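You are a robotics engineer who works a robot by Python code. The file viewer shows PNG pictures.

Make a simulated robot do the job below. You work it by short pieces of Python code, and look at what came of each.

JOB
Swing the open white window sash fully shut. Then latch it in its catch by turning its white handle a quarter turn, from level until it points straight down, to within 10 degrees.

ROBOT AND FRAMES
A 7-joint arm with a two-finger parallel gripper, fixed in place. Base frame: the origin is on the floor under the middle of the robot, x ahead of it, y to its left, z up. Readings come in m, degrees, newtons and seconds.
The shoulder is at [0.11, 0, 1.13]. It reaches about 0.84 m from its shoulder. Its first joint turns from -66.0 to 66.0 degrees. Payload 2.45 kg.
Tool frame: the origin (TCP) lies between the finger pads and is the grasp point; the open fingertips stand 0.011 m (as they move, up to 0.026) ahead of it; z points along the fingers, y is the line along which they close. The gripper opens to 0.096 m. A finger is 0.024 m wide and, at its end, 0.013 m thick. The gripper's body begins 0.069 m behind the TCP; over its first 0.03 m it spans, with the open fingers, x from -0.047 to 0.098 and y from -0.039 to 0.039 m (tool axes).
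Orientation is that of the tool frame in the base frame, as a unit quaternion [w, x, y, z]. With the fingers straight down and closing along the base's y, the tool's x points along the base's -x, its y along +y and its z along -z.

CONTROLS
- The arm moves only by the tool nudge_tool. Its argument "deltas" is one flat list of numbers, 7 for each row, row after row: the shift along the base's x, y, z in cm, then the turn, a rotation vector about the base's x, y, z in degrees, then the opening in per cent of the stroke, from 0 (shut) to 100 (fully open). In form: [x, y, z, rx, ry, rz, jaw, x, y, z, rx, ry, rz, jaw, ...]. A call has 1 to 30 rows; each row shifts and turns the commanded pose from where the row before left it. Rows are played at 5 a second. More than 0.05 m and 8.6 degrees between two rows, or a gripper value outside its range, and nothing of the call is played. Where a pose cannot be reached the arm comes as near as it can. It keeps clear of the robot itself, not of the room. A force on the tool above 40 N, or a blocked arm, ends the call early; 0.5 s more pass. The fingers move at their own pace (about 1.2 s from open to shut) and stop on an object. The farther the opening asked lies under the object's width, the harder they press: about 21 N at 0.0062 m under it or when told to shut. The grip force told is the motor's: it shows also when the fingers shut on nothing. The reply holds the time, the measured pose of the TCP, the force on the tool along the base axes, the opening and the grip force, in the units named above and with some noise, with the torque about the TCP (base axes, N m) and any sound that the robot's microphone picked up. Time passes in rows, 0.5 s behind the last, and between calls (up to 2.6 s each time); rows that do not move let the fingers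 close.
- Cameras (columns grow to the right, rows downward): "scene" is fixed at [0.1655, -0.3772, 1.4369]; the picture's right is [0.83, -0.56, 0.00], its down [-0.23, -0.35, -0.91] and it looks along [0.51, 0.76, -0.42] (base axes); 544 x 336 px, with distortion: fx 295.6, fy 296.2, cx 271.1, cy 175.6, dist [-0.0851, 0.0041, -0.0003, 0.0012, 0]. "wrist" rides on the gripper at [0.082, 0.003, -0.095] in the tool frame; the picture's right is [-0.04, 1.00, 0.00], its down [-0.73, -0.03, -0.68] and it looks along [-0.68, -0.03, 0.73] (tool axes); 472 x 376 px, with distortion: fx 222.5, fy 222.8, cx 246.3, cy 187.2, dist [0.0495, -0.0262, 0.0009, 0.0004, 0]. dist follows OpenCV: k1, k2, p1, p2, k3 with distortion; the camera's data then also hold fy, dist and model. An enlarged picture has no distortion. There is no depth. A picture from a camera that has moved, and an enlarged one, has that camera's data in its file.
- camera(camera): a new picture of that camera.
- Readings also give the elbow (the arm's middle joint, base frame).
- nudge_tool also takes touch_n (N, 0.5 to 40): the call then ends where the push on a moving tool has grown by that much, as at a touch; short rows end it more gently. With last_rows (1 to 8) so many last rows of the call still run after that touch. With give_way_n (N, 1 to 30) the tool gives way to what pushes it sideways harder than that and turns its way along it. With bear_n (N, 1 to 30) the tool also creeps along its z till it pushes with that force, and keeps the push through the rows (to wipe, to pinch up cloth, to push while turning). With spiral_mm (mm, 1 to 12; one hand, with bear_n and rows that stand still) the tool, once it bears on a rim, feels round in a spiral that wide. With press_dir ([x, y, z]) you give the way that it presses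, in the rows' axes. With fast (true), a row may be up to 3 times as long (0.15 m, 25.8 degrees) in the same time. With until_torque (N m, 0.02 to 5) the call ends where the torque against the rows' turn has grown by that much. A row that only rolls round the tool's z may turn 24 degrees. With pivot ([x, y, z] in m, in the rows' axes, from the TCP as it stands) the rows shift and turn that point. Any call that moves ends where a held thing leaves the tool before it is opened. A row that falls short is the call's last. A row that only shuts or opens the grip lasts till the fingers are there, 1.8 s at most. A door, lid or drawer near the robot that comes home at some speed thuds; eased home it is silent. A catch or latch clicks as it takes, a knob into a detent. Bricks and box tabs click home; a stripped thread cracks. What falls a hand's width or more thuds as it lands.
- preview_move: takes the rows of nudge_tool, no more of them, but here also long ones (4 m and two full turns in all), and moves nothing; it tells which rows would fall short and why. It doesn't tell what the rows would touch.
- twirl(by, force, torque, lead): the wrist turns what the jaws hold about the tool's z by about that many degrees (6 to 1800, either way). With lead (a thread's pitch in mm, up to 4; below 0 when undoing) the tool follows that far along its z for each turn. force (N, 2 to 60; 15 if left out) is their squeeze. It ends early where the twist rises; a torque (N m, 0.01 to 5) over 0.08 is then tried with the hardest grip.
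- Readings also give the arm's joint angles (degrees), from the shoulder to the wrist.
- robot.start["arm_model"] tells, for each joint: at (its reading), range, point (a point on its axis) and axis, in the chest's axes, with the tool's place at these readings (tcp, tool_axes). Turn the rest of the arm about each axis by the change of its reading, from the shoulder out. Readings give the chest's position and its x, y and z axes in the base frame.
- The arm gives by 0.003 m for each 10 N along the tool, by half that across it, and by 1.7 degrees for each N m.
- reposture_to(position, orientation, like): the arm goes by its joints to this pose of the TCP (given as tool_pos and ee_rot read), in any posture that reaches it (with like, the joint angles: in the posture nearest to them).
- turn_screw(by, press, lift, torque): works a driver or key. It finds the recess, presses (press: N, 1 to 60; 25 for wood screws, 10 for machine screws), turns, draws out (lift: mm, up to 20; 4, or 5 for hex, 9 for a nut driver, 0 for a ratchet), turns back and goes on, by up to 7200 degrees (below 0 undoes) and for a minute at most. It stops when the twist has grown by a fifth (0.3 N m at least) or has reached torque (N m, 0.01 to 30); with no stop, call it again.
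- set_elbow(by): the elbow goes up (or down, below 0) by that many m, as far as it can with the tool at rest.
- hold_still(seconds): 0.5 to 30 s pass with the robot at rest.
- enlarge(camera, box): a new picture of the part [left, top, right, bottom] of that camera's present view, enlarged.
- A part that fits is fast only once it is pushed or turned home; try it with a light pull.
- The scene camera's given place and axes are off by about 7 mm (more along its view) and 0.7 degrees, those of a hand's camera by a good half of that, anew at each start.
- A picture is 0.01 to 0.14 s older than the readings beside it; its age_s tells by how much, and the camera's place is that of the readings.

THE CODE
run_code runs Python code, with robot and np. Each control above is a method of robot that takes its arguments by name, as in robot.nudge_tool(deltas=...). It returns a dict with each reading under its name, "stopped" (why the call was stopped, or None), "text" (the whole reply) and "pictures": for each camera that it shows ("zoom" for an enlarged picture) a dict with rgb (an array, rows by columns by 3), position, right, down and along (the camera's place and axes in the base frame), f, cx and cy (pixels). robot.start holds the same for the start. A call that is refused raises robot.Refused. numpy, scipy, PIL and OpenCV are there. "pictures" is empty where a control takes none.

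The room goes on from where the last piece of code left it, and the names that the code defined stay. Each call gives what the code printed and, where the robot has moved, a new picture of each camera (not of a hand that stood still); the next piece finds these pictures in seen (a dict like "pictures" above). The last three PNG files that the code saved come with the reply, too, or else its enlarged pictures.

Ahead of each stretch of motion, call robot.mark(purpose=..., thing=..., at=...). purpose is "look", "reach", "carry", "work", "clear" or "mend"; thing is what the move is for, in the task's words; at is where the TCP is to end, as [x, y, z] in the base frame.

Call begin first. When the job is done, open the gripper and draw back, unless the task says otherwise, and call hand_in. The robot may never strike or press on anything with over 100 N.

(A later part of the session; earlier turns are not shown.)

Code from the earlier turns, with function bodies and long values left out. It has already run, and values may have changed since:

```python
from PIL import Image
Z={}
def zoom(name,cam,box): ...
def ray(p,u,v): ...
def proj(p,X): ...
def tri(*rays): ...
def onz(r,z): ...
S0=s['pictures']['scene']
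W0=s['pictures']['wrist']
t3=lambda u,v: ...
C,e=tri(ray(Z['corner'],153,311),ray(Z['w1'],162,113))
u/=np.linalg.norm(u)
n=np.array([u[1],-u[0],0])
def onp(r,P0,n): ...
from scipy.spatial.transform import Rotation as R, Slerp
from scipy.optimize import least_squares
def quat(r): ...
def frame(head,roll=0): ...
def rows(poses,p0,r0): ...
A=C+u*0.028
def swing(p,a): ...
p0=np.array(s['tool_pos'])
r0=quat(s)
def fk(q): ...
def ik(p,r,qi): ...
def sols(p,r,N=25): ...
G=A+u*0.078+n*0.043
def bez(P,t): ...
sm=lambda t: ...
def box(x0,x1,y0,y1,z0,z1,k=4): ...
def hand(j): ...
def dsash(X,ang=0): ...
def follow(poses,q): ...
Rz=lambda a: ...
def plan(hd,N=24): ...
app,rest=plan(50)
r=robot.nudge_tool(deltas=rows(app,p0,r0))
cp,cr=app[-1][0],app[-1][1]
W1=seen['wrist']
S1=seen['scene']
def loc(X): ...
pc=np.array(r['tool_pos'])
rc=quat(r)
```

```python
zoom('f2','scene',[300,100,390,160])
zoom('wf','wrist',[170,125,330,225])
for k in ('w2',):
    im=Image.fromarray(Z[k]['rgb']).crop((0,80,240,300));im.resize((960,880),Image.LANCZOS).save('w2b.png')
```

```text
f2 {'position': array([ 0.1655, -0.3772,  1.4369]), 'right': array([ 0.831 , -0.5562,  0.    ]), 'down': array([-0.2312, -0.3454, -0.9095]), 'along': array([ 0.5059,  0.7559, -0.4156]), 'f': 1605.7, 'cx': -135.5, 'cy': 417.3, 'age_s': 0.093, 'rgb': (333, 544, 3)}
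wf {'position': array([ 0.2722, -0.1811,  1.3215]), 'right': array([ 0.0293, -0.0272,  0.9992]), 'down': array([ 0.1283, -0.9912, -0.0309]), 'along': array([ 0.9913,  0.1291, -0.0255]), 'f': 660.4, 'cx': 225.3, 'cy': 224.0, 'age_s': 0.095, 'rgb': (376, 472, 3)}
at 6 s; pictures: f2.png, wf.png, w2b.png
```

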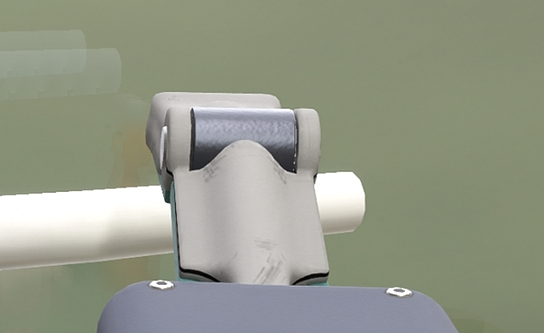

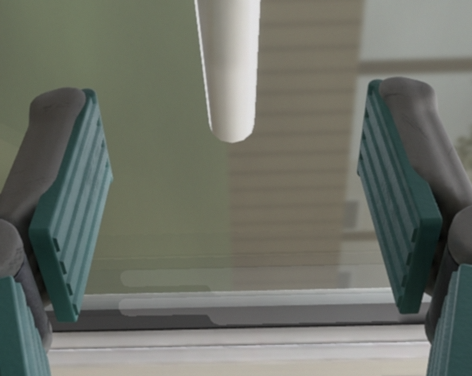

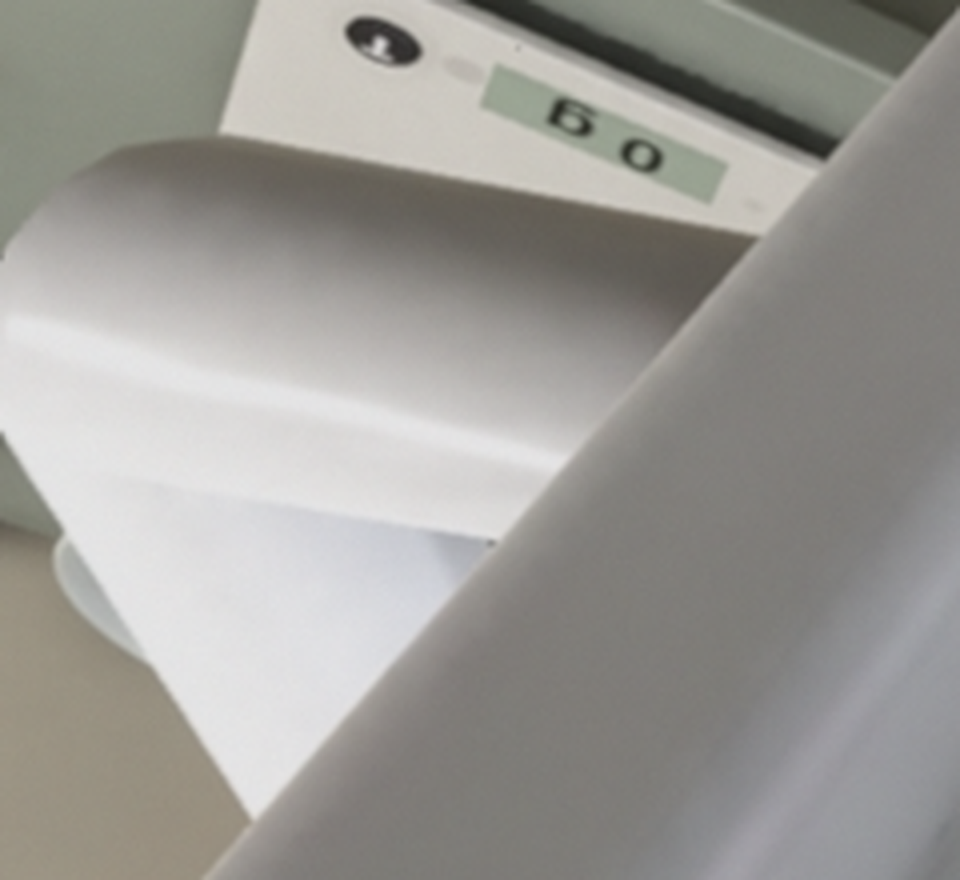

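```python
p1=np.array(r['tool_pos']);r1=quat(r)
Z['W0']=W0;Z['W1']=W1;Z['S0']=S0;Z['S1']=S1
POSE={k:r0 for k in ('W0','w1','w2','w3')};POSE.update({k:r1 for k in ('W1','wh','wn','whinge','wf')})
def cray(k,uv,x):
    o,d=ray(Z[k],*uv)
    if k in POSE:
        return o+POSE[k].apply(x[6:9]),R.from_rotvec(POSE[k].apply(x[9:12])).apply(d)
    return o+x[0:3],R.from_rotvec(x[3:6]).apply(d)
names=dict(cx=C[0],cy=C[1],cz=C[2],th=np.radians(-20),w=.06,ua=.03,za=1.319,nn=.054,L=.15,nl=.044,rn=.011,rl=.009,W=.68,zr=.96,uh=.69,nh=0,zh=.94,sx=1.06,sy=-.267,sz=.87,ug=.62,ng=-.04,zg=.96,hw=.012,zt0=.011,zt1=.022,pl=.04,npl=.01,pw=.014,ph=.035,tw=np.radians(-45),ds=.37)
keys=list(names)
def res(x,verbose=False):
    g=type('G',(),dict(zip(keys,x[12:])));U=np.array([np.cos(g.th),np.sin(g.th),0]);Nn=np.array([U[1],-U[0],0]);E=np.array([0,0,1.])
    P=lambda a,b,z:np.array([g.cx,g.cy,z])+a*U+b*Nn
    out=[]
    def pt(k,uv,X,sg=.0008):
        o,d=cray(k,uv,x);D=np.linalg.norm(X-o);e=np.cross(X-o,d)/np.hypot(sg,D*1.2/Z[k]['f']);out.extend(e)
        if verbose and np.linalg.norm(e)>1.3: print(k,uv,np.linalg.norm(e).round(1))
    def ln(k,uv,X,V,rad=0,sg=.001):
        o,d=cray(k,uv,x);m=np.cross(d,V);m/=np.linalg.norm(m);D=np.linalg.norm(X-o);e=(X-o)@m
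        if rad: e=abs(e)-rad
        e/=np.hypot(sg,D*1.2/Z[k]['f']);out.append(e)
        if verbose and abs(e)>1.3: print('L',k,uv,e.round(1))
    pt('fing',(181,251),p0+r0.apply([g.hw,.048,g.zt0]));pt('fing',(241,244),p0+r0.apply([-g.hw,.048,g.zt0]))
    pt('fing',(316,301),p0+r0.apply([0,-.056,g.zt0]),.002)
    pt('f2',(216,93),p1+r1.apply([0,.0413,g.zt1-.004]),.0015)
    for k,pp,rr,y,zt,L_,f in [('wf',p1,r1,.02825,g.zt1,[(95,90),(113,180),(48,227),(77,320),(369,82),(357,172),(421,221),(400,312)],lambda a,b:(a,b)),('W0',p0,r0,.048,g.zt0,[(497,464),(525,550),(410,637),(456,723),(1001,449),(977,539),(1098,623),(1055,707)],t3)]:
        i=0
        for sy in (-1,1):
            for z in (zt,zt-g.pl):
                for sx in (1,-1):
                    pt(k,f(*L_[i]),pp+rr.apply([sx*g.hw,sy*y,z]));i+=1
    pt('corner',(152,312),P(0,0,g.cz),.002);pt('w1',(162,112),P(0,0,g.cz),.002)
    for k,uv in [('w1',(0,294)),('w2',(310,0)),('w2',(0,357)),('handle',(33,0)),('handle',(44,300))]: ln(k,uv,P(0,0,1.3),E,sg=.002)
    for k,uv in [('handle',(199,0)),('handle',(193,333)),('corner',(254,0)),('corner',(248,288)),('wn',(0,168)),('wn',(472,152))]: ln(k,uv,P(g.w,0,1.3),E)
    for k,uv in [('corner',(248,291)),('corner',(500,236)),('hinge',(0,244)),('hinge',(340,167)),('hinge2',(110,256)),('hinge2',(203,235)),('whinge',(0,88)),('whinge',(162,162))]: ln(k,uv,P(.5,0,g.cz),U)
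    pt('handle',(153.5,200.5),P(g.ua,g.nn,g.za));pt('wn',(232,122),P(g.ua,g.nn,g.za))
    for k,uv in [('w2',(60,114)),('w2',(188,139)),('w2',(120,215)),('wn',(160,40)),('wn',(300,40))]: ln(k,uv,P(g.ua,.04,g.za),Nn,g.rn,.0005)
    for k,uv in [('handle',(200,170)),('handle',(450,152)),('handle',(200,220)),('handle',(450,194)),('wn',(174,160)),('wn',(293,160)),('wn',(194,370)),('wn',(287,370)),('wf',(208,120)),('wf',(255,120)),('w2',(0,187)),('w2',(62,284))]: ln(k,uv,P(.09,g.nl,g.za),U,g.rl,.001)
    pt('handle',(466,172),P(g.L,g.nl,g.za),.0015);pt('wf',(231,127),P(g.L,g.nl,g.za),.0015)
    pt('hinge2',(146,167),P(g.W-g.w,0,g.zr),.002);pt('whinge',(236,160),P(g.W-g.w,0,g.zr),.002)
    pt('hinge2',(205,235),P(g.W,0,g.cz),.002)
    pt('hinge2',(112,256),P(g.W-g.w,0,g.cz),.002);pt('whinge',(163,162),P(g.W-g.w,0,g.cz),.002)
    pt('hinge2',(241,184),P(g.uh,g.nh,g.zh),.002);pt('whinge',(240,185),P(g.uh,g.nh,g.zh),.003)
    Sx=np.array([g.sx,g.sy,g.sz]);pt('hinge2',(236,268),Sx,.002);pt('whinge',(186,188),Sx,.002)
    pt('hinge2',(88,121),P(g.ug,g.ng,g.zg));pt('whinge',(244,121),P(g.ug,g.ng,g.zg))
    V=np.array([np.cos(g.tw),np.sin(g.tw),0]);M=np.array([-V[1],V[0],0]);X=M*g.ds+E*g.sz+V*.3
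    for k,uv in [('S0',t3(275,772)),('corner',(0,134)),('corner',(140,156)),('hinge',(80,227)),('hinge',(516,291)),('W0',t3(975,3)),('W0',t3(612,410))]: ln(k,uv,X,V,sg=.003)
    for k,uv in [('hinge2',(362,2)),('hinge',(478,0))]: ln(k,uv,Sx,E)
    for k,uv in [('hinge2',(137,0)),('hinge',(368,0)),('whinge',(450,118))]: ln(k,uv,P(g.ug,g.ng,g.zg),E)
    out+=list(x[0:3]/.005)+list(x[3:6]/.008)+list(x[6:9]/.003)+list(x[9:12]/.005)+[(g.zt0-.011)/.001,(g.hw-.012)/.001]
    return np.array(out)
x0=np.r_[np.zeros(12),[names[k] for k in keys]]
o=least_squares(res,x0);res(o.x,True);cov=np.linalg.inv(o.jac.T@o.jac);sd=np.sqrt(np.diag(cov))
print(o.cost,len(o.fun));print(o.x[:3],np.degrees(o.x[3:6]),o.x[6:9],np.degrees(o.x[9:12]))
for k,v,e in zip(keys,o.x[12:],sd[12:]): print(k,round(v,4),round(e,4),end=' | ')
XC=o.x.copy()
```

```text
wf (48, 227) 2.2
wf (77, 320) 1.7
wf (421, 221) 1.6
wf (400, 312) 1.7
W0 (165.33333333333334, 154.33333333333334) 1.4
Traceback (most recent call last):
  File "code13", line 54, in <module>
    o=least_squares(res,x0);res(o.x,True);cov=np.linalg.inv(o.jac.T@o.jac);sd=np.sqrt(np.diag(cov))
                                              ~~~~~~~~~~~~~^^^^^^^^^^^^^^^
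numpy.linalg.LinAlgError: Singular matrix
at 6 s; pictures: none, as the robot has not moved
```

```python
cov=np.linalg.pinv(o.jac.T@o.jac);sd=np.sqrt(np.diag(cov))
print(o.cost,len(o.fun));print(o.x[:3],np.degrees(o.x[3:6]),o.x[6:9],np.degrees(o.x[9:12]))
for k,v,e in zip(keys,o.x[12:],sd[12:]): print(k,round(v,4),round(e,4),end=' | ')
XC=o.x.copy();g=dict(zip(keys,XC[12:]))
U=np.array([np.cos(g['th']),np.sin(g['th']),0]);Nn=np.array([U[1],-U[0],0])
PP=lambda a,b,z:np.array([g['cx'],g['cy'],z])+a*U+b*Nn
print();print(np.degrees([g['th'],g['tw']]),'A',PP(g['ua'],0,g['za']),A,'G',PP(g['ua']+.078,g['nl'],g['za']),G,'H',PP(g['uh'],g['nh'],0))
```

```text
19.78444063792875 173
[ 0.0071  0.0022 -0.0023] [0.133  0.0339 0.0683] [-0.0002 -0.002  -0.001 ] [ 0.0448 -0.1359 -0.4119]
cx 0.3593 0.0011 | cy -0.0302 0.0012 | cz 0.9202 0.0031 | th -0.3454 0.0035 | w 0.0609 0.0012 | ua 0.0306 0.0014 | za 1.3178 0.0004 | nn 0.048 0.0027 | L 0.1516 0.0022 | nl 0.0432 0.0016 | rn 0.0103 0.0003 | rl 0.0083 0.0004 | W 0.6657 0.0061 | zr 0.98 0.0034 | uh 0.6703 0.0157 | nh 0.0039 0.0066 | zh 0.9567 0.0094 | sx 1.0249 0.009 | sy -0.2677 0.0024 | sz 0.8855 0.0053 | ug 0.607 0.0078 | ng -0.0353 0.0033 | zg 0.9801 0.0046 | hw 0.0115 0.0003 | zt0 0.01 0.0007 | zt1 0.0229 0.0009 | pl 0.0427 0.0007 | npl 8.0785 0.0 | pw -21.3264 0.0 | ph -14.3527 0.0 | tw -0.7866 0.0061 | ds 0.3869 0.0044 | 
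[-19.7884 -45.071 ] A [ 0.388  -0.0406  1.3178] [ 0.3831 -0.0399  1.319 ] G [ 0.4468 -0.1076  1.3178] [ 0.4417 -0.1069  1.319 ] H [ 0.9887 -0.2608  0.    ]
at 6 s; pictures: none, as the robot has not moved
```

```python
A=PP(g['ua'],0,g['za']);G=PP(g['ua']+.078,g['nl']+.001,g['za']);H=PP(g['uh'],g['nh'],0)
Rg=cr
mv=[(cp+(G-cp)*f,Rg,j) for f,j in [(.15,58),(.42,52),(.7,46),(.9,42),(1,40),(1,0)]]
robot.mark(purpose='reach',thing='white window handle',at=[float(v) for v in G])
r=robot.nudge_tool(deltas=rows(mv,cp,cr));print(r['text'])
cp=G.copy()
```

```text
time_s: 8.0
tool_pos: [0.4486, -0.1088, 1.3178]
ee_rot: [0.243, 0.241, 0.664, 0.665]
contact_force: [-0.6, -0.1, 2.1]
torque: [-0.01, -0.04, 0.0]
grip_width: 0.016
finger_force: 20.9
joint angles: [-58.9, -38.0, -88.0, 113.5, 57.9, 65.9, -18.9]
elbow: [0.0315, -0.1831, 1.3811]
joints allow a turn about the tool's z of: [200.0, 0.0]
chest position: [0.1098, 0.0009, 1.1305]
chest axes: [[1.0, 0.0, 0.0], [0.0, 1.0, 0.0], [0.0, 0.0, 1.0]]
at 8 s; pictures: scene, wrist
```

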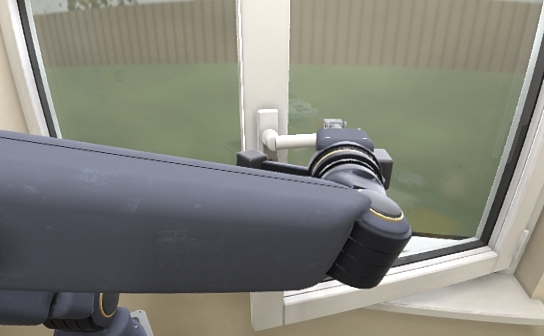

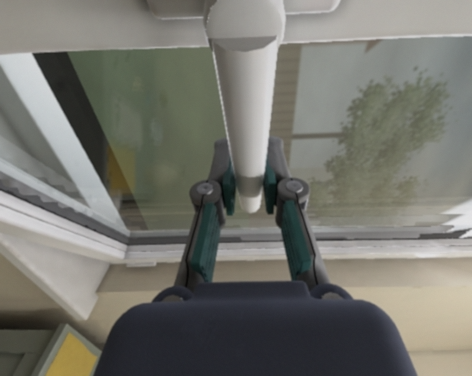

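```python
Z['wg']=robot.enlarge(camera='wrist',box=[130,0,360,220])['pictures']['zoom'];p2=np.array(r['tool_pos']);r2=quat(r);POSE['wg']=r2
N=18
angs=[22*(0.35*(i/N)+0.65*sm(i/N)) for i in range(1,N+1)]
mv=[(swing(G,-a),Rz(-a)*Rg,0) for a in angs]
pv=robot.preview_move(deltas=rows(mv,cp,cr))['text'];print(pv)
if pv.startswith('every'):
    robot.mark(purpose='work',thing='white window sash',at=[float(v) for v in swing(G,-25.3)])
    r=robot.nudge_tool(deltas=rows(mv,cp,cr));print(r['text'])
    cp,cr=mv[-1][:2];print(cp,r['stopped'])
```

```text
every row is in reach
time_s: 11.9
tool_pos: [0.545, 0.0837, 1.3172]
ee_rot: [0.366, 0.366, 0.605, 0.605]
contact_force: [0.7, -0.2, 3.5]
torque: [-0.07, 0.02, -0.17]
grip_width: 0.016
finger_force: 20.8
joint angles: [-49.1, -13.9, -46.3, 131.2, 136.2, 35.4, -62.9]
elbow: [0.0855, -0.0579, 1.447]
joints allow a turn about the tool's z of: [240.0, -120.0]
chest position: [0.1098, 0.0009, 1.1305]
chest axes: [[1.0, 0.0, 0.0], [0.0, 1.0, 0.0], [0.0, 0.0, 1.0]]
[0.543  0.0834 1.3178] None
at 12 s; pictures: scene, wrist, 030_zoom.png
```

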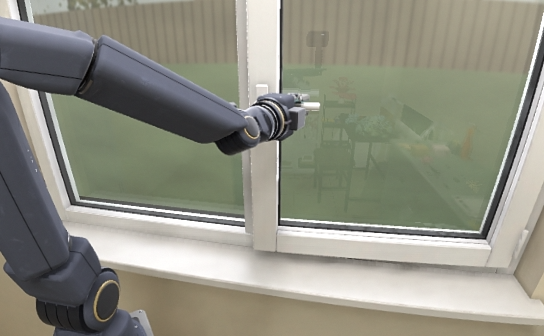

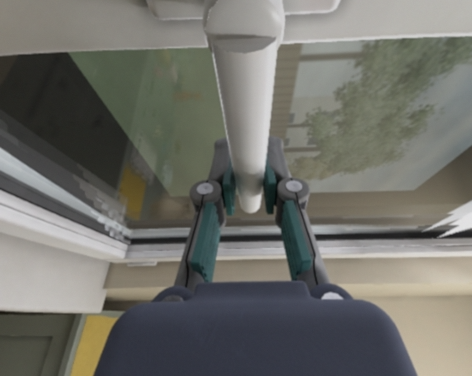

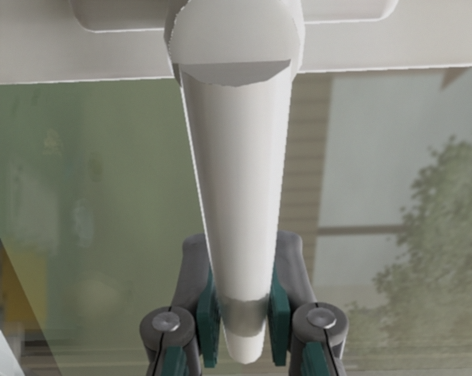

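```python
angs=list(np.arange(22.4,24.5,.4))+list(np.arange(24.6,26.3,.2))
mv=[(swing(G,-a),Rz(-a)*Rg,0) for a in angs]
r=robot.nudge_tool(deltas=rows(mv,cp,cr),touch_n=10);print(r['text'])
def sang(p):
    a=(np.array(p)-H)[:2];b=(p2-H)[:2];return np.degrees(np.arctan2(b[1],b[0])-np.arctan2(a[1],a[0]))
print(sang(r['tool_pos']))
Z['wg2']=robot.enlarge(camera='wrist',box=[130,0,360,220])['pictures']['zoom']
Z['shut']=robot.enlarge(camera='scene',box=[215,195,315,265])['pictures']['zoom']
```

```text
time_s: 14.8
tool_pos: [0.5619, 0.1061, 1.3174]
ee_rot: [0.382, 0.381, 0.594, 0.597]
contact_force: [-0.4, -0.6, 1.2]
torque: [0.07, -0.13, -0.06]
grip_width: 0.016
finger_force: 21.0
joint angles: [-47.8, -9.1, -40.6, 129.1, 149.0, 34.5, -69.7]
elbow: [0.103, -0.0345, 1.4514]
joints allow a turn about the tool's z of: [250.0, -110.0]
chest position: [0.1098, 0.0009, 1.1305]
chest axes: [[1.0, 0.0, 0.0], [0.0, 1.0, 0.0], [0.0, 0.0, 1.0]]
stopped in row 12: the force on the tool changed by as much as was asked; the commanded pose now lies on the row's line, as far along as the tool got
24.96661171488761
at 15 s; pictures: scene, wrist, 035_zoom.png, 036_zoom.png
```

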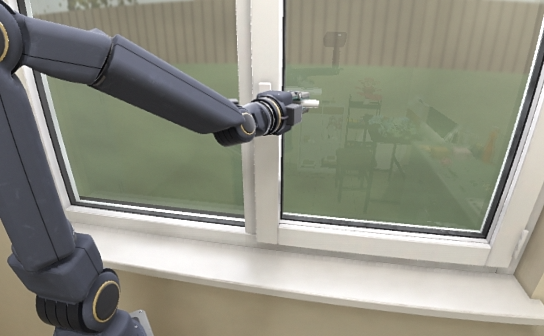

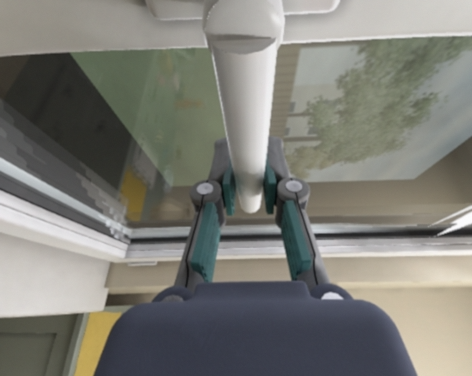

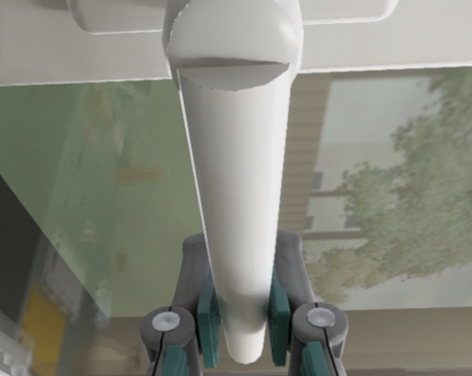

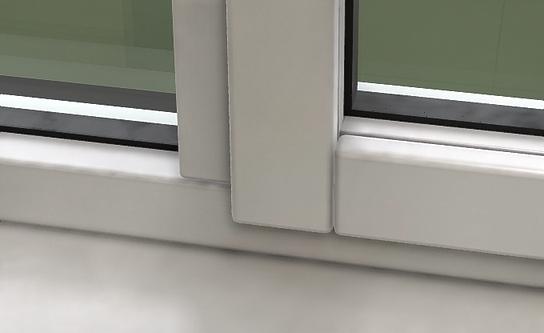

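```python
p3=np.array(r['tool_pos']);r3=quat(r)
zs=Rz(-25.1).apply(-Nn);print(zs)
d=list(zs*.2)+[0,0,0,0]
robot.mark(purpose='work',thing='white window sash',at=[float(v) for v in p3+zs*.004])
r=robot.nudge_tool(deltas=[float(v) for v in d*2]);print(r['text'])
print((np.array(r['tool_pos'])-p3)@zs,np.array(r['contact_force'])@zs)
Z['wg3']=robot.enlarge(camera='wrist',box=[130,0,360,220])['pictures']['zoom']
Z['shut2']=robot.enlarge(camera='scene',box=[215,195,315,265])['pictures']['zoom']
```

```text
[0.7057 0.7085 0.    ]
time_s: 15.3
tool_pos: [0.5619, 0.1062, 1.3174]
ee_rot: [0.382, 0.382, 0.594, 0.596]
contact_force: [-8.8, -7.1, 3.1]
torque: [-0.05, 0.01, 0.01]
grip_width: 0.016
finger_force: 20.3
joint angles: [-47.8, -9.0, -40.5, 129.1, 149.1, 34.6, -69.7]
elbow: [0.1038, -0.0354, 1.4515]
joints allow a turn about the tool's z of: [250.0, -110.0]
chest position: [0.1095, 0.0007, 1.1305]
chest axes: [[1.0, 0.0, 0.0003], [0.0, 1.0, 0.0002], [-0.0003, -0.0002, 1.0]]
7.084832994030261e-05 -11.240634112892579
at 15 s; pictures: scene, wrist, 039_zoom.png, 040_zoom.png
```

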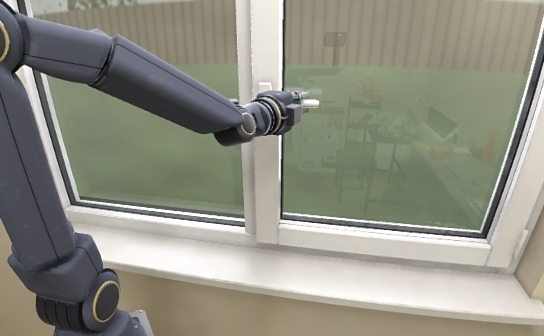

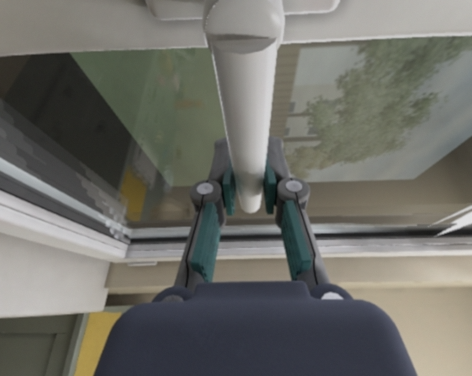

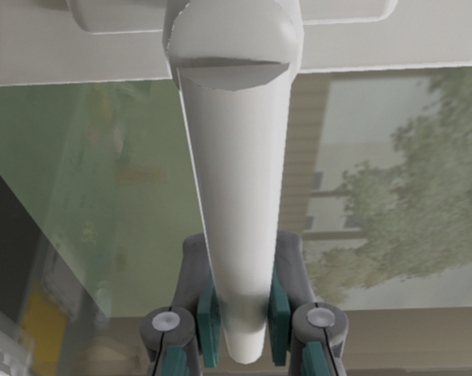

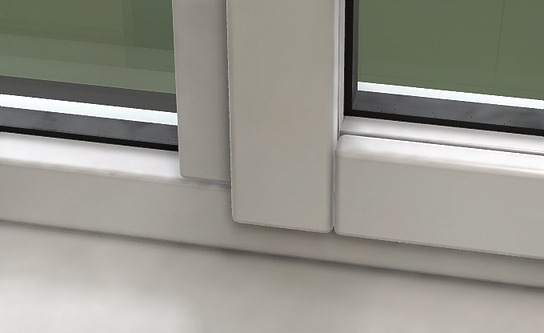

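```python
As=swing(A,-24.97);Us=Rz(-25.1).apply(U);POSE['wg2']=r3
print('radius',(p3-As)@Us,(p3-As)@zs,p3[2]-As[2])
for off in (.048,.052):
    X=onp(cray('wg2',(234,65),XC),As-zs*off,zs);print((p3-X)@Us,X[2])
N=20;mv=[];pc=p3.copy()
for i in range(1,N+1):
    a=90*(0.5*i/N+0.5*sm(i/N));T=R.from_rotvec(zs*np.radians(a));mv.append((As+T.apply(pc-As),T*r3,0))
D=rows(mv,pc,r3)
pv=robot.preview_move(deltas=D)['text'];print(pv)
if pv.startswith('every') and abs((p3-X)@Us-(p3-As)@Us)<.003:
    robot.mark(purpose='work',thing='white window handle',at=[float(v) for v in mv[-1][0]])
    r=robot.nudge_tool(deltas=D,touch_n=25);print(r['text'])
    print(np.degrees((quat(r)*r3.inv()).as_rotvec())@zs, mv[-1][0])
```

```text
radius 0.07840350661869466 -0.04364849299764288 -0.000426204707337563
0.07699446934341933 1.3184846318315844
0.07930640708324206 1.318541045700572
every row is in reach
time_s: 17.1
tool_pos: [0.561, 0.1067, 1.307]
ee_rot: [0.301, 0.46, 0.565, 0.615]
contact_force: [-5.7, -0.7, -1.8]
torque: [-0.25, -0.35, -0.03]
grip_width: 0.018
finger_force: 20.7
joint angles: [-49.2, -9.8, -41.1, 128.9, 147.4, 30.0, -55.6]
elbow: [0.1, -0.0381, 1.4518]
joints allow a turn about the tool's z of: [230.0, -120.0]
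chest position: [0.1097, 0.0009, 1.1305]
chest axes: [[1.0, 0.0, 0.0001], [0.0, 1.0, 0.0], [-0.0001, 0.0, 1.0]]
stopped in row 6: the force on the tool changed by as much as was asked; the commanded pose now lies on the row's line, as far along as the tool got
13.511644732006422 [0.5061 0.1617 1.2394]
at 17 s; pictures: scene, wrist
```

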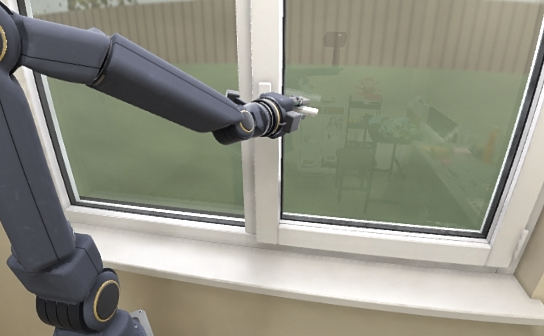

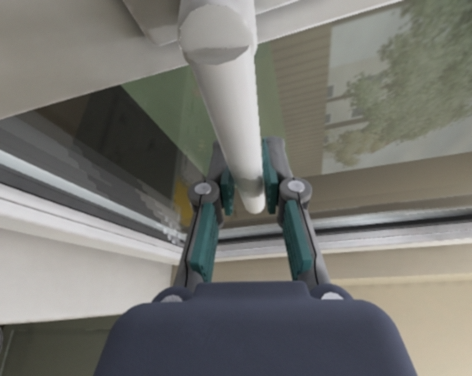

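```python
p4=np.array(r['tool_pos']);r4=quat(r)
zoom('b1','scene',[240,215,330,270]);zoom('b2','scene',[450,235,540,290]);zoom('hh','scene',[250,70,340,130])
for k in ('b1','b2','hh'):
    im=Image.fromarray(Z[k]['rgb']);im.resize((im.width*2,im.height*2),Image.LANCZOS).save(k+'.png')
```

```text
b1 {'position': array([ 0.1654, -0.3772,  1.4369]), 'right': array([ 0.8311, -0.5562,  0.0001]), 'down': array([-0.2311, -0.3454, -0.9095]), 'along': array([ 0.5059,  0.7559, -0.4156]), 'f': 1758.5, 'cx': 188.4, 'cy': -234.4, 'age_s': 0.097, 'rgb': (333, 544, 3)}
b2 {'position': array([ 0.1654, -0.3772,  1.4369]), 'right': array([ 0.8311, -0.5562,  0.0001]), 'down': array([-0.2311, -0.3454, -0.9095]), 'along': array([ 0.5059,  0.7559, -0.4156]), 'f': 1452.2, 'cx': -910.3, 'cy': -294.0, 'age_s': 0.097, 'rgb': (333, 544, 3)}
hh {'position': array([ 0.1654, -0.3772,  1.4369]), 'right': array([ 0.8311, -0.5562,  0.0001]), 'down': array([-0.2311, -0.3454, -0.9095]), 'along': array([ 0.5059,  0.7559, -0.4156]), 'f': 1603.1, 'cx': 140.4, 'cy': 579.9, 'age_s': 0.097, 'rgb': (333, 544, 3)}
at 17 s; pictures: b1.png, b2.png, hh.png
```

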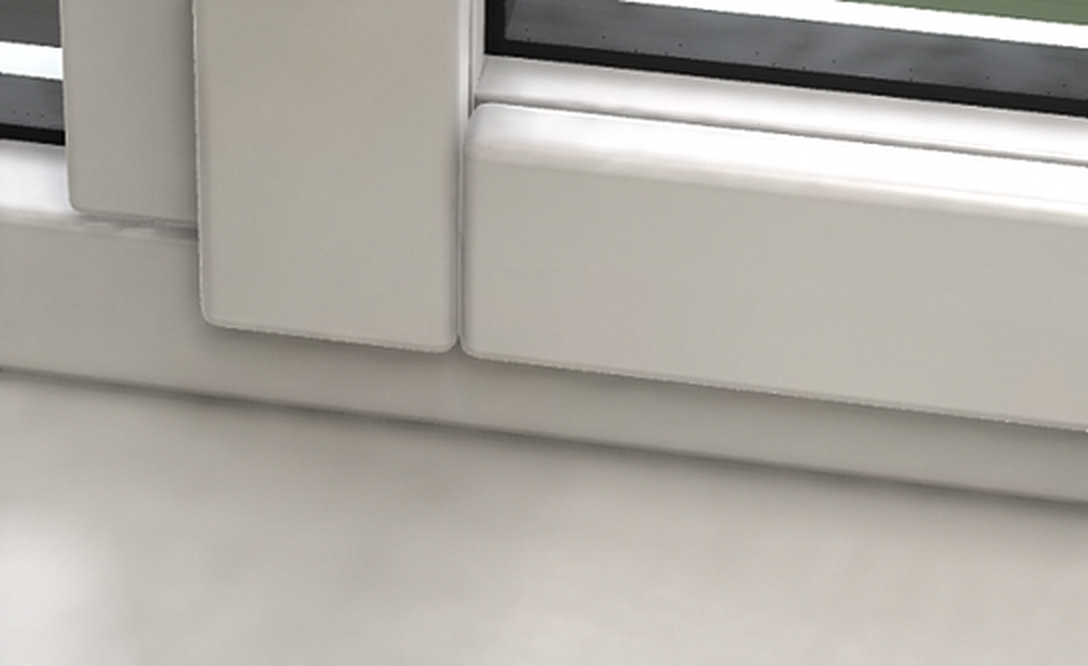

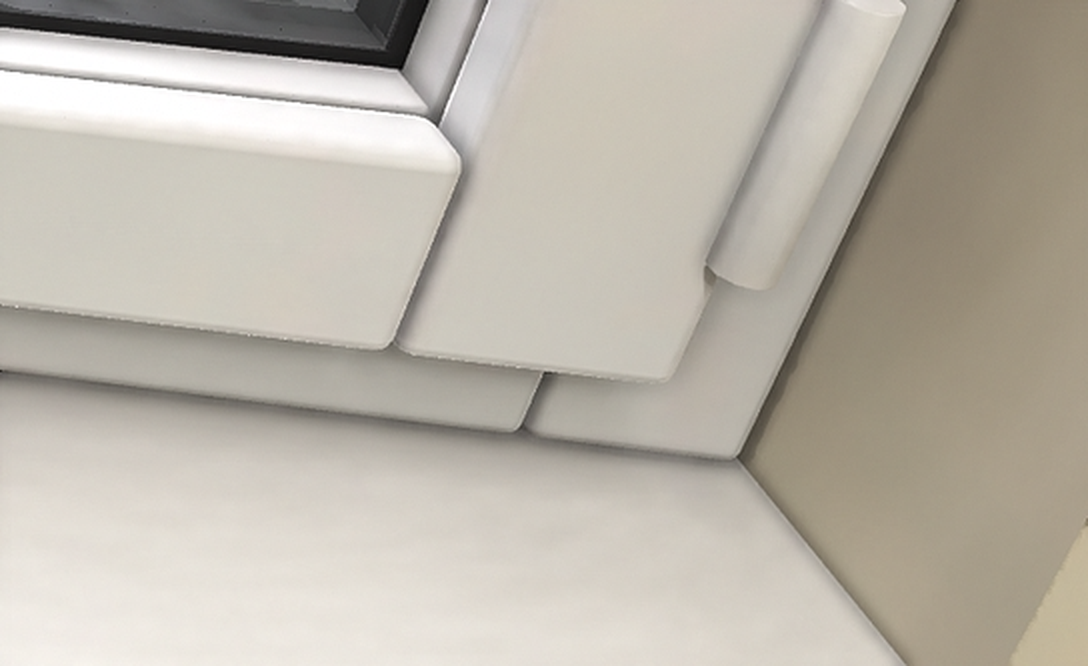

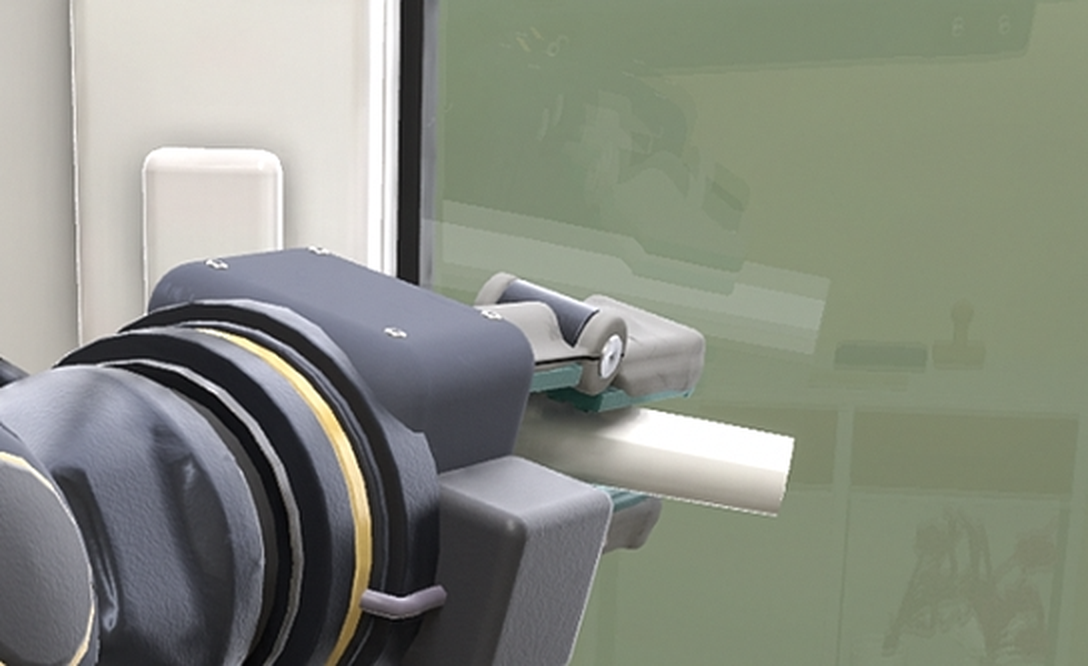

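```python
t2=lambda a,b:((a+.5)/2-.5,(b+.5)/2-.5)
def head(L,z):
    P=np.array([onz(cray(k,uv,XC),z) for k,uv in L]);a=(P-H)@Us;b=(P-H)@zs
    c=np.polyfit(a,b,1);print(a.round(3),b.round(4),'slope deg',np.degrees(c[0]).round(3),'mm over .65:',(-c[0]*650).round(1))
head([('b1',t2(230,327)),('b1',t2(430,351)),('b1',t2(800,392)),('b1',t2(1080,428)),('b2',t2(10,307)),('b2',t2(370,348)),('b2',t2(650,381))],g['cz'])
head([('b1',t2(5,369)),('b1',t2(450,422)),('b1',t2(1080,500)),('b2',t2(5,372)),('b2',t2(490,431)),('b2',t2(725,459))],g['sz'])
head([('b1',t2(490,55)),('b1',t2(1080,117)),('b2',t2(5,27)),('b2',t2(400,68))],.98)
head([('left',(75,71)),('left',(528,123)),('b1',t2(60,145)),('shut2',(5,132))],.94)
X,e=tri(cray('b1',t2(72,212),XC),cray('w3',(250,138),XC));print('mullion',X,(X-H)@zs,e)
for uv in [(162,113),(194,127),(192,160),(292,196)]:
    X=onp(cray('w1',uv,XC),PP(0,0,0),U);print((X-PP(0,0,0))@Nn,X[2], (onz(cray('w1',uv,XC),g['cz'])-PP(0,0,0))@np.c_[U,Nn])
```

```text
[-0.664 -0.616 -0.53  -0.467 -0.153 -0.071 -0.009] [0.0011 0.0012 0.0027 0.002  0.0012 0.0023 0.0027] slope deg 0.068 mm over .65: -0.8
[-0.726 -0.614 -0.464 -0.141 -0.026  0.027] [0.0184 0.0195 0.0199 0.0183 0.0191 0.0196] slope deg 0.009 mm over .65: -0.1
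[-0.608 -0.472 -0.156 -0.065] [0.0368 0.0371 0.0377 0.0381] slope deg 0.135 mm over .65: -1.5
[-1.335 -0.717 -0.715 -0.828] [0.0375 0.0363 0.0379 0.0374] slope deg -0.029 mm over .65: 0.3
mullion [0.5025 0.2537 0.9328] 0.021438102547278716 [0.00010216122191460534, 0.00010216122191438563]
0.0004589621272574363 0.9252556015635209 [0.0014 0.0014]
-0.017013960145210155 0.9300695930289149 [ 0.0028 -0.0156]
-0.02561292133508667 0.9813217284896542 [ 0.019  -0.0168]
-0.07475923942277253 0.9844119673011945 [ 0.0201 -0.0724]
at 17 s; pictures: none, as the robot has not moved
```

```python
from scipy.ndimage import map_coordinates,gaussian_filter1d
def cproj(k,X):
    p=Z[k];return proj(p,p['position']+R.from_rotvec(XC[3:6]).inv().apply(X-p['position']-XC[:3]))
def edge(k,a0,a1,b,z,mode,w=7):
    gimg=Z[k]['rgb'].astype(float).mean(2);out=[]
    for a in np.linspace(a0,a1,400):
        uu,vv=cproj(k,H+a*Us+b*zs+[0,0,z])
        if 3<uu<540 and w+2<vv<330-w:
            vs=vv+np.arange(-w,w,.05);pr=np.mean([map_coordinates(gimg,[vs+.11*d,np.full_like(vs,uu+d)],order=1) for d in (-2,-1,0,1,2)],0)
            sc=gaussian_filter1d(pr,16,order=1) if mode=='up' else -gaussian_filter1d(pr,16,order=1) if mode=='dn' else -gaussian_filter1d(pr,16)
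            X=onz(cray(k,(uu,vs[sc.argmax()]),XC),z);out.append([(X-H)@Us,(X-H)@zs])
    return out
ks=[]
for i,x in enumerate(range(70,500,70)):
    y=int(180+ (x-70)*0.085);k='e%d'%i;ks.append(k)
    Z[k]=robot.enlarge(camera='scene',box=[x,y,min(544,x+100),y+66])['pictures']['zoom']
for nm,a0,a1,b,z,m in [('sash gasket',-.59,-.08,.0374,.98,'up'),('fixed gasket',-1.3,-.73,.0374,.94,'up'),('foot',-.7,-.04,.019,g['sz'],'min'),('foot left',-1.25,-.7,.019,g['sz'],'min')]:
    E=np.array(sum([edge(k,a0,a1,b,z,m) for k in ks],[]))
    for it in range(3):
        c=np.polyfit(*E.T,1);e=E[:,1]-np.polyval(c,E[:,0]);E=E[abs(e)<2.5*e.std()]
    print(nm,len(E),np.degrees(c[0]).round(3),c[1].round(4),e.std().round(5))
Image.fromarray(np.vstack([Z['e2']['rgb'],Z['e3']['rgb']])).save('e.png')
zoom('wtop','wrist',[0,0,472,230])
```

```text
sash gasket 612 0.082 0.0379 4e-05
fixed gasket 556 0.093 0.039 6e-05
foot 543 0.081 0.0182 6e-05
foot left 561 0.15 0.0195 0.00014
wtop {'position': array([0.4419, 0.1401, 1.3344]), 'right': array([ 0.1657, -0.2146,  0.9626]), 'down': array([-0.3298, -0.9319, -0.151 ]), 'along': array([ 0.9294, -0.2924, -0.2252]), 'f': 222.6, 'cx': 247.9, 'cy': 198.0, 'age_s': 0.099, 'rgb': (376, 472, 3)}
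at 17 s; pictures: e.png, wtop.png
```

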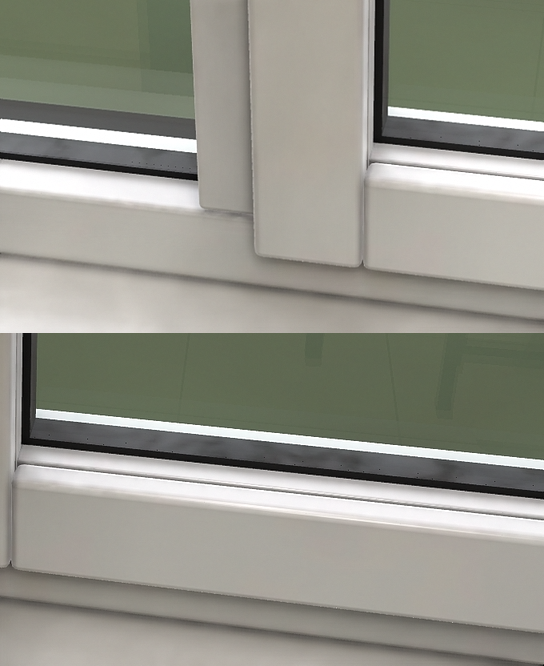

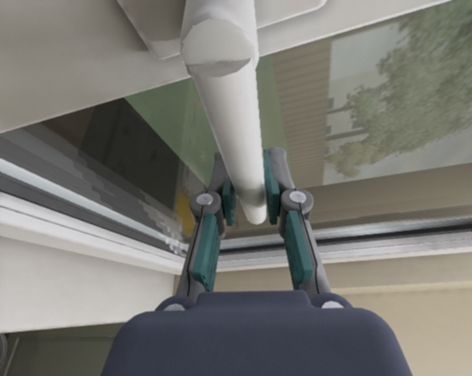

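```python
def state(r):
    p=np.array(r['tool_pos']);d=p-As;ang=np.degrees(np.arctan2(-d[2],d@Us));rad=np.hypot(d[2],d@Us)
    er=np.cos(np.radians(ang))*Us-np.sin(np.radians(ang))*np.array([0,0,1]);et=np.cross(zs,er);F=np.array(r['contact_force']);M=np.array(r['torque'])
    print('ang %.1f hand %.1f rad %.4f depth %.4f | Ft %.1f Fr %.1f Fn %.1f M %.2f | net torque %.2f | w %.4f'%(ang,np.degrees((quat(r)*r3.inv()).as_rotvec())@zs,rad,d@zs,F@et,F@er,F@zs,M@zs,-(F@et*rad+M@zs),r['grip_width']))
    return ang,er,et
ang,er,et=state(r)
d=list(et*.2+zs*.06)+[0,0,0,0]
robot.mark(purpose='work',thing='white window handle',at=[0.5061,0.1617,1.2394])
r=robot.nudge_tool(deltas=[float(v) for v in d*2]);print(r['text']);ang,er,et=state(r)
```

```text
ang 8.0 hand 13.5 rad 0.0781 depth -0.0439 | Ft 2.3 Fr -3.3 Fn -4.5 M -0.42 | net torque 0.25 | w 0.0180
time_s: 17.7
tool_pos: [0.561, 0.1067, 1.3069]
ee_rot: [0.301, 0.459, 0.564, 0.617]
contact_force: [-6.7, -3.2, 0.5]
torque: [-0.32, -0.3, 0.07]
grip_width: 0.018
finger_force: 20.9
joint angles: [-49.1, -9.5, -41.2, 129.0, 147.3, 30.7, -55.5]
elbow: [0.1004, -0.0364, 1.4522]
joints allow a turn about the tool's z of: [230.0, -120.0]
chest position: [0.1096, 0.0008, 1.1305]
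chest axes: [[1.0, 0.0, 0.0002], [0.0, 1.0, 0.0001], [-0.0002, -0.0001, 1.0]]
ang 8.0 hand 13.5 rad 0.0781 depth -0.0439 | Ft -0.1 Fr -2.5 Fn -7.0 M -0.44 | net torque 0.45 | w 0.0180
at 18 s; pictures: scene, wrist
```

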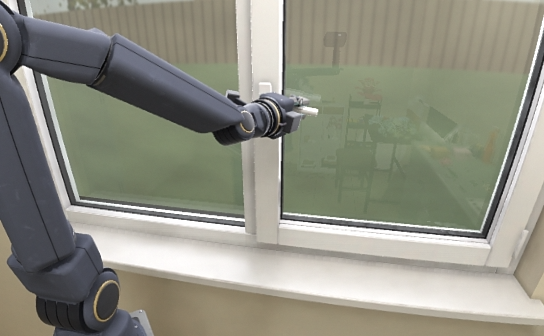

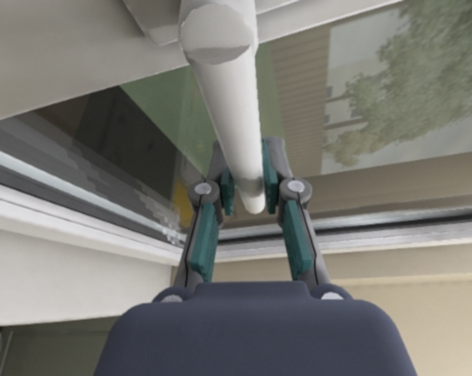

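```python
r=robot.hold_still(seconds=0.5);print(r['text']);ang,er,et=state(r)
a,b,_=fk(np.array(r['joint angles']));print(a-np.array(r['tool_pos']))
for q,p in [([-49.2,-9.8,-41.1,128.9,147.4,30.0,-55.6],p4),([-47.8,-9.0,-40.5,129.1,149.1,34.6,-69.7],p3),([-47.8,-9.1,-40.6,129.1,149.0,34.5,-69.7],p3)]: print(fk(np.array(q))[0]-p)
```

```text
time_s: 18.2
tool_pos: [0.561, 0.1067, 1.3069]
ee_rot: [0.302, 0.458, 0.564, 0.617]
contact_force: [-6.5, -2.9, -0.3]
mean force: [-6.43, -2.79, 0.3]
torque: [-0.34, -0.42, -0.22]
grip_width: 0.018
finger_force: 20.5
joint angles: [-49.1, -9.5, -41.2, 129.1, 147.4, 30.8, -55.6]
elbow: [0.1004, -0.0364, 1.4522]
chest position: [0.1096, 0.0008, 1.1305]
chest axes: [[1.0, 0.0, 0.0002], [0.0, 1.0, 0.0001], [-0.0002, -0.0001, 1.0]]
ang 8.0 hand 13.3 rad 0.0781 depth -0.0439 | Ft 0.7 Fr -2.5 Fn -6.6 M -0.54 | net torque 0.49 | w 0.0180
[ 0.0001  0.0011 -0.0004]
[-0.0001  0.0009  0.0004]
[0.0007 0.0002 0.001 ]
[ 0.0006 -0.0008  0.0012]
at 18 s; pictures: scene, wrist
```

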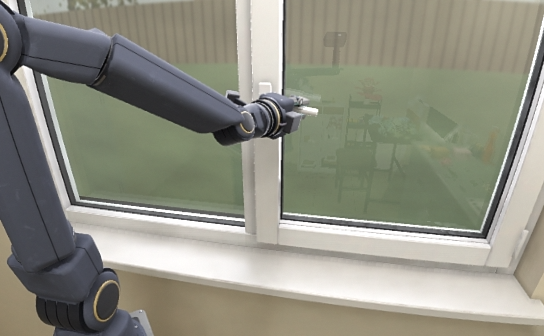

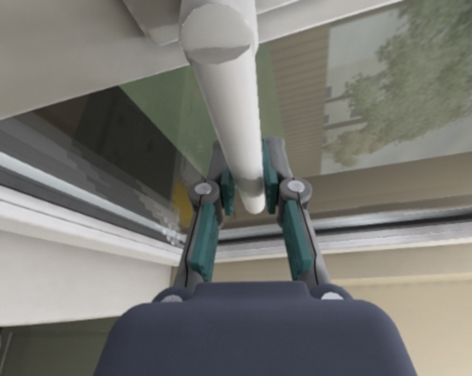

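```python
def arc(a): return As+R.from_rotvec(zs*np.radians(a)).apply(np.r_[p3[:2],As[2]]-As)
def ori(a): return R.from_rotvec(zs*np.radians(a))*r3
pa,ha=10.9,14.0
mv=[(arc(a)+zs*.001*min(1,(i+1)/3),ori(max(a,ha+.5*(i+1))),0) for i,a in enumerate(np.linspace(pa,30,11)[1:])]
r=robot.nudge_tool(deltas=rows(mv,arc(pa),ori(ha)),touch_n=28);print(r['text']);ang,er,et=state(r)
```

```text
time_s: 20.4
tool_pos: [0.5602, 0.1081, 1.3023]
ee_rot: [0.256, 0.497, 0.539, 0.63]
contact_force: [-2.3, -2.0, 0.8]
torque: [-0.29, -0.31, -0.05]
grip_width: 0.0205
finger_force: 21.4
joint angles: [-49.9, -9.8, -41.9, 129.0, 145.8, 29.8, -46.8]
elbow: [0.1029, -0.0369, 1.4503]
joints allow a turn about the tool's z of: [220.0, -130.0]
chest position: [0.1097, 0.0009, 1.1305]
chest axes: [[1.0, 0.0, 0.0001], [0.0, 1.0, 0.0], [-0.0001, 0.0, 1.0]]
stopped in row 8: the force on the tool changed by as much as was asked; the commanded pose now lies on the row's line, as far along as the tool got
ang 11.6 hand 20.8 rad 0.0774 depth -0.0434 | Ft -0.7 Fr -0.4 Fn -3.0 M -0.42 | net torque 0.48 | w 0.0205
at 20 s; pictures: scene, wrist
```

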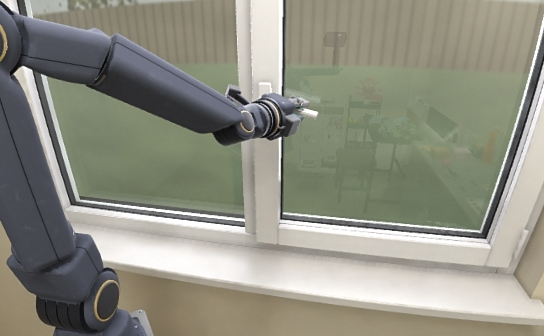

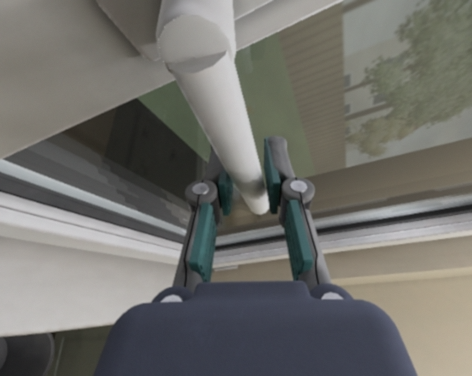

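```python
def sashang():
    ks=[]
    for i,x in enumerate(range(280,500,70)):
        y=int(180+ (x-70)*0.085);k='es%d'%i;ks.append(k)
        Z[k]=robot.enlarge(camera='scene',box=[x,y,min(544,x+100),y+66])['pictures']['zoom']
    E=np.array(sum([edge(k,-.59,-.08,.0374,.98,'up') for k in ks],[]))
    for it in range(3):
        c=np.polyfit(*E.T,1);e=E[:,1]-np.polyval(c,E[:,0]);E=E[abs(e)<2.5*e.std()]
    print('sash',len(E),np.degrees(c[0]).round(3),c[1].round(4),e.std().round(5))
sashang()
zoom('hh2','scene',[250,70,340,130])
im=Image.fromarray(np.vstack([Z['hh']['rgb'],Z['hh2']['rgb']]));im.resize((im.width*2,im.height*2),Image.LANCZOS).save('hh.png')
zoom('wg4','wrist',[110,0,360,230])
```

```text
sash 557 0.071 0.0377 4e-05
hh2 {'position': array([ 0.1654, -0.3773,  1.4369]), 'right': array([ 0.8311, -0.5562,  0.    ]), 'down': array([-0.2311, -0.3454, -0.9096]), 'along': array([ 0.5059,  0.7559, -0.4156]), 'f': 1603.1, 'cx': 140.4, 'cy': 579.9, 'age_s': 0.125, 'rgb': (333, 544, 3)}
wg4 {'position': array([0.4429, 0.1372, 1.3417]), 'right': array([ 0.2295, -0.3235,  0.9179]), 'down': array([-0.3428, -0.9095, -0.235 ]), 'along': array([ 0.9109, -0.2607, -0.3196]), 'f': 370.5, 'cx': 254.2, 'cy': 305.3, 'age_s': 0.094, 'rgb': (376, 472, 3)}
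at 20 s; pictures: hh2.png, hh.png, wg4.png
```

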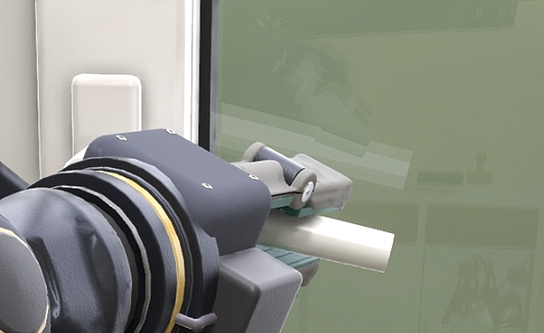

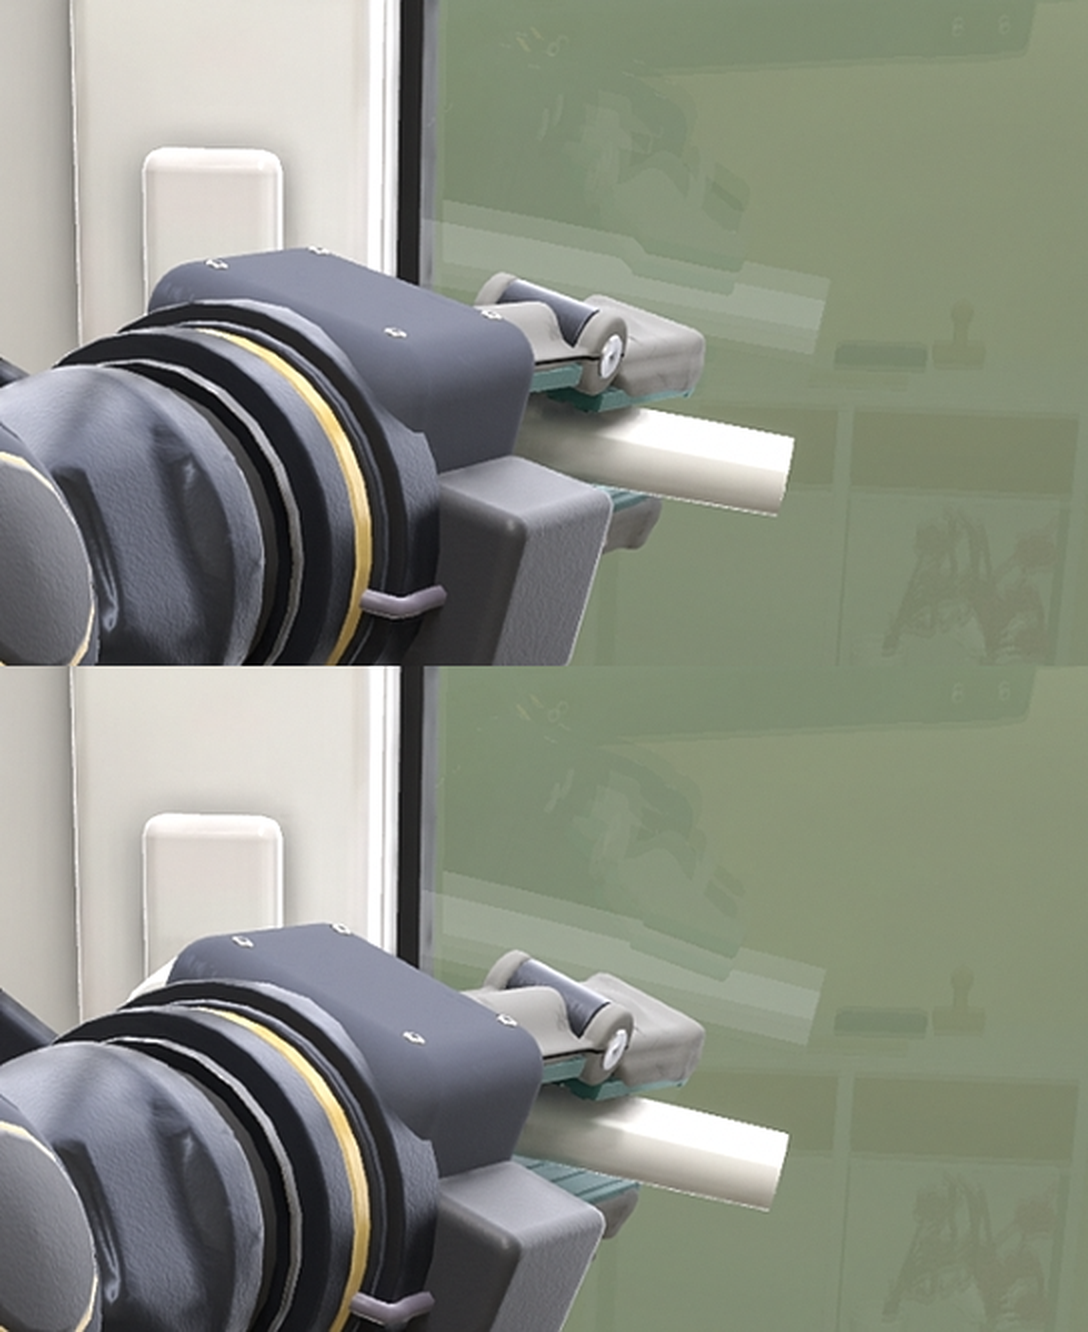

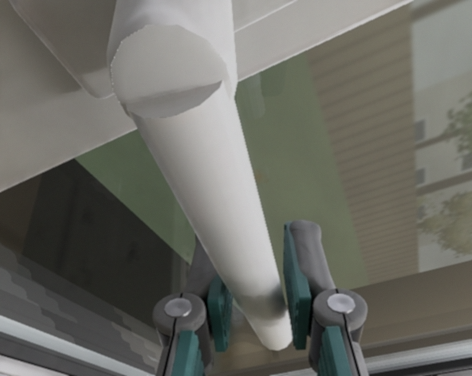

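```python
def tipang(k,uv):
    X=onp(cray(k,uv,XC),As-zs*.0432,zs)-As;return np.degrees(np.arctan2(-X[2],X@Us)),np.hypot(X[2],X@Us)
print(tipang('hh',t2(786,476)),tipang('hh2',t2(780,1172-666)))
RAD=.105;dep=(p3-As)@zs
def arc(a,rad=RAD): return As+R.from_rotvec(zs*np.radians(a)).apply(Us*rad+zs*dep)
pc=np.array(r['tool_pos']);rc=quat(r);a0=11.3
tp,tr=arc(a0),ori(a0);sl=Slerp([0,1],R.concatenate([rc,tr]))
mv=[(pc+(tp-pc)*f,sl(h),j) for f,h,j in [(0,.3,30),(.05,.6,30),(.35,.85,30),(.75,1,30),(1,1,30),(1,1,0)]]
fut=[(arc(a+6)+zs*.002,ori(a),0) for a in (20,35,50,65,80,92)];fut.append((arc(90)-ori(90).apply([0,0,.1]),ori(90),0))
pv=robot.preview_move(deltas=rows(mv+fut,pc,rc))['text'];print(pv)
if pv.startswith('every'):
    robot.mark(purpose='reach',thing='end of the white window handle',at=[float(v) for v in tp])
    r=robot.nudge_tool(deltas=rows(mv,pc,rc));print(r['text']);ang,er,et=state(r)
```

```text
(np.float64(8.426805945785317), np.float64(0.11938021299125083)) (np.float64(11.216379208887568), np.float64(0.11967177427645509))
every row is in reach
time_s: 23.1
tool_pos: [0.5788, 0.0887, 1.2969]
ee_rot: [0.308, 0.45, 0.577, 0.608]
contact_force: [-3.9, 1.5, -4.7]
torque: [0.03, -0.11, -0.04]
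grip_width: 0.0159
finger_force: 21.1
joint angles: [-47.1, -4.5, -45.6, 126.6, 137.2, 35.5, -47.0]
elbow: [0.1202, -0.0199, 1.4509]
joints allow a turn about the tool's z of: [220.0, -120.0]
chest position: [0.1098, 0.001, 1.1305]
chest axes: [[1.0, 0.0, 0.0], [0.0, 1.0, -0.0001], [0.0, 0.0001, 1.0]]
ang 11.5 hand 11.8 rad 0.1048 depth -0.0440 | Ft 5.4 Fr -2.8 Fn -1.7 M -0.06 | net torque -0.51 | w 0.0159
at 23 s; pictures: scene, wrist
```

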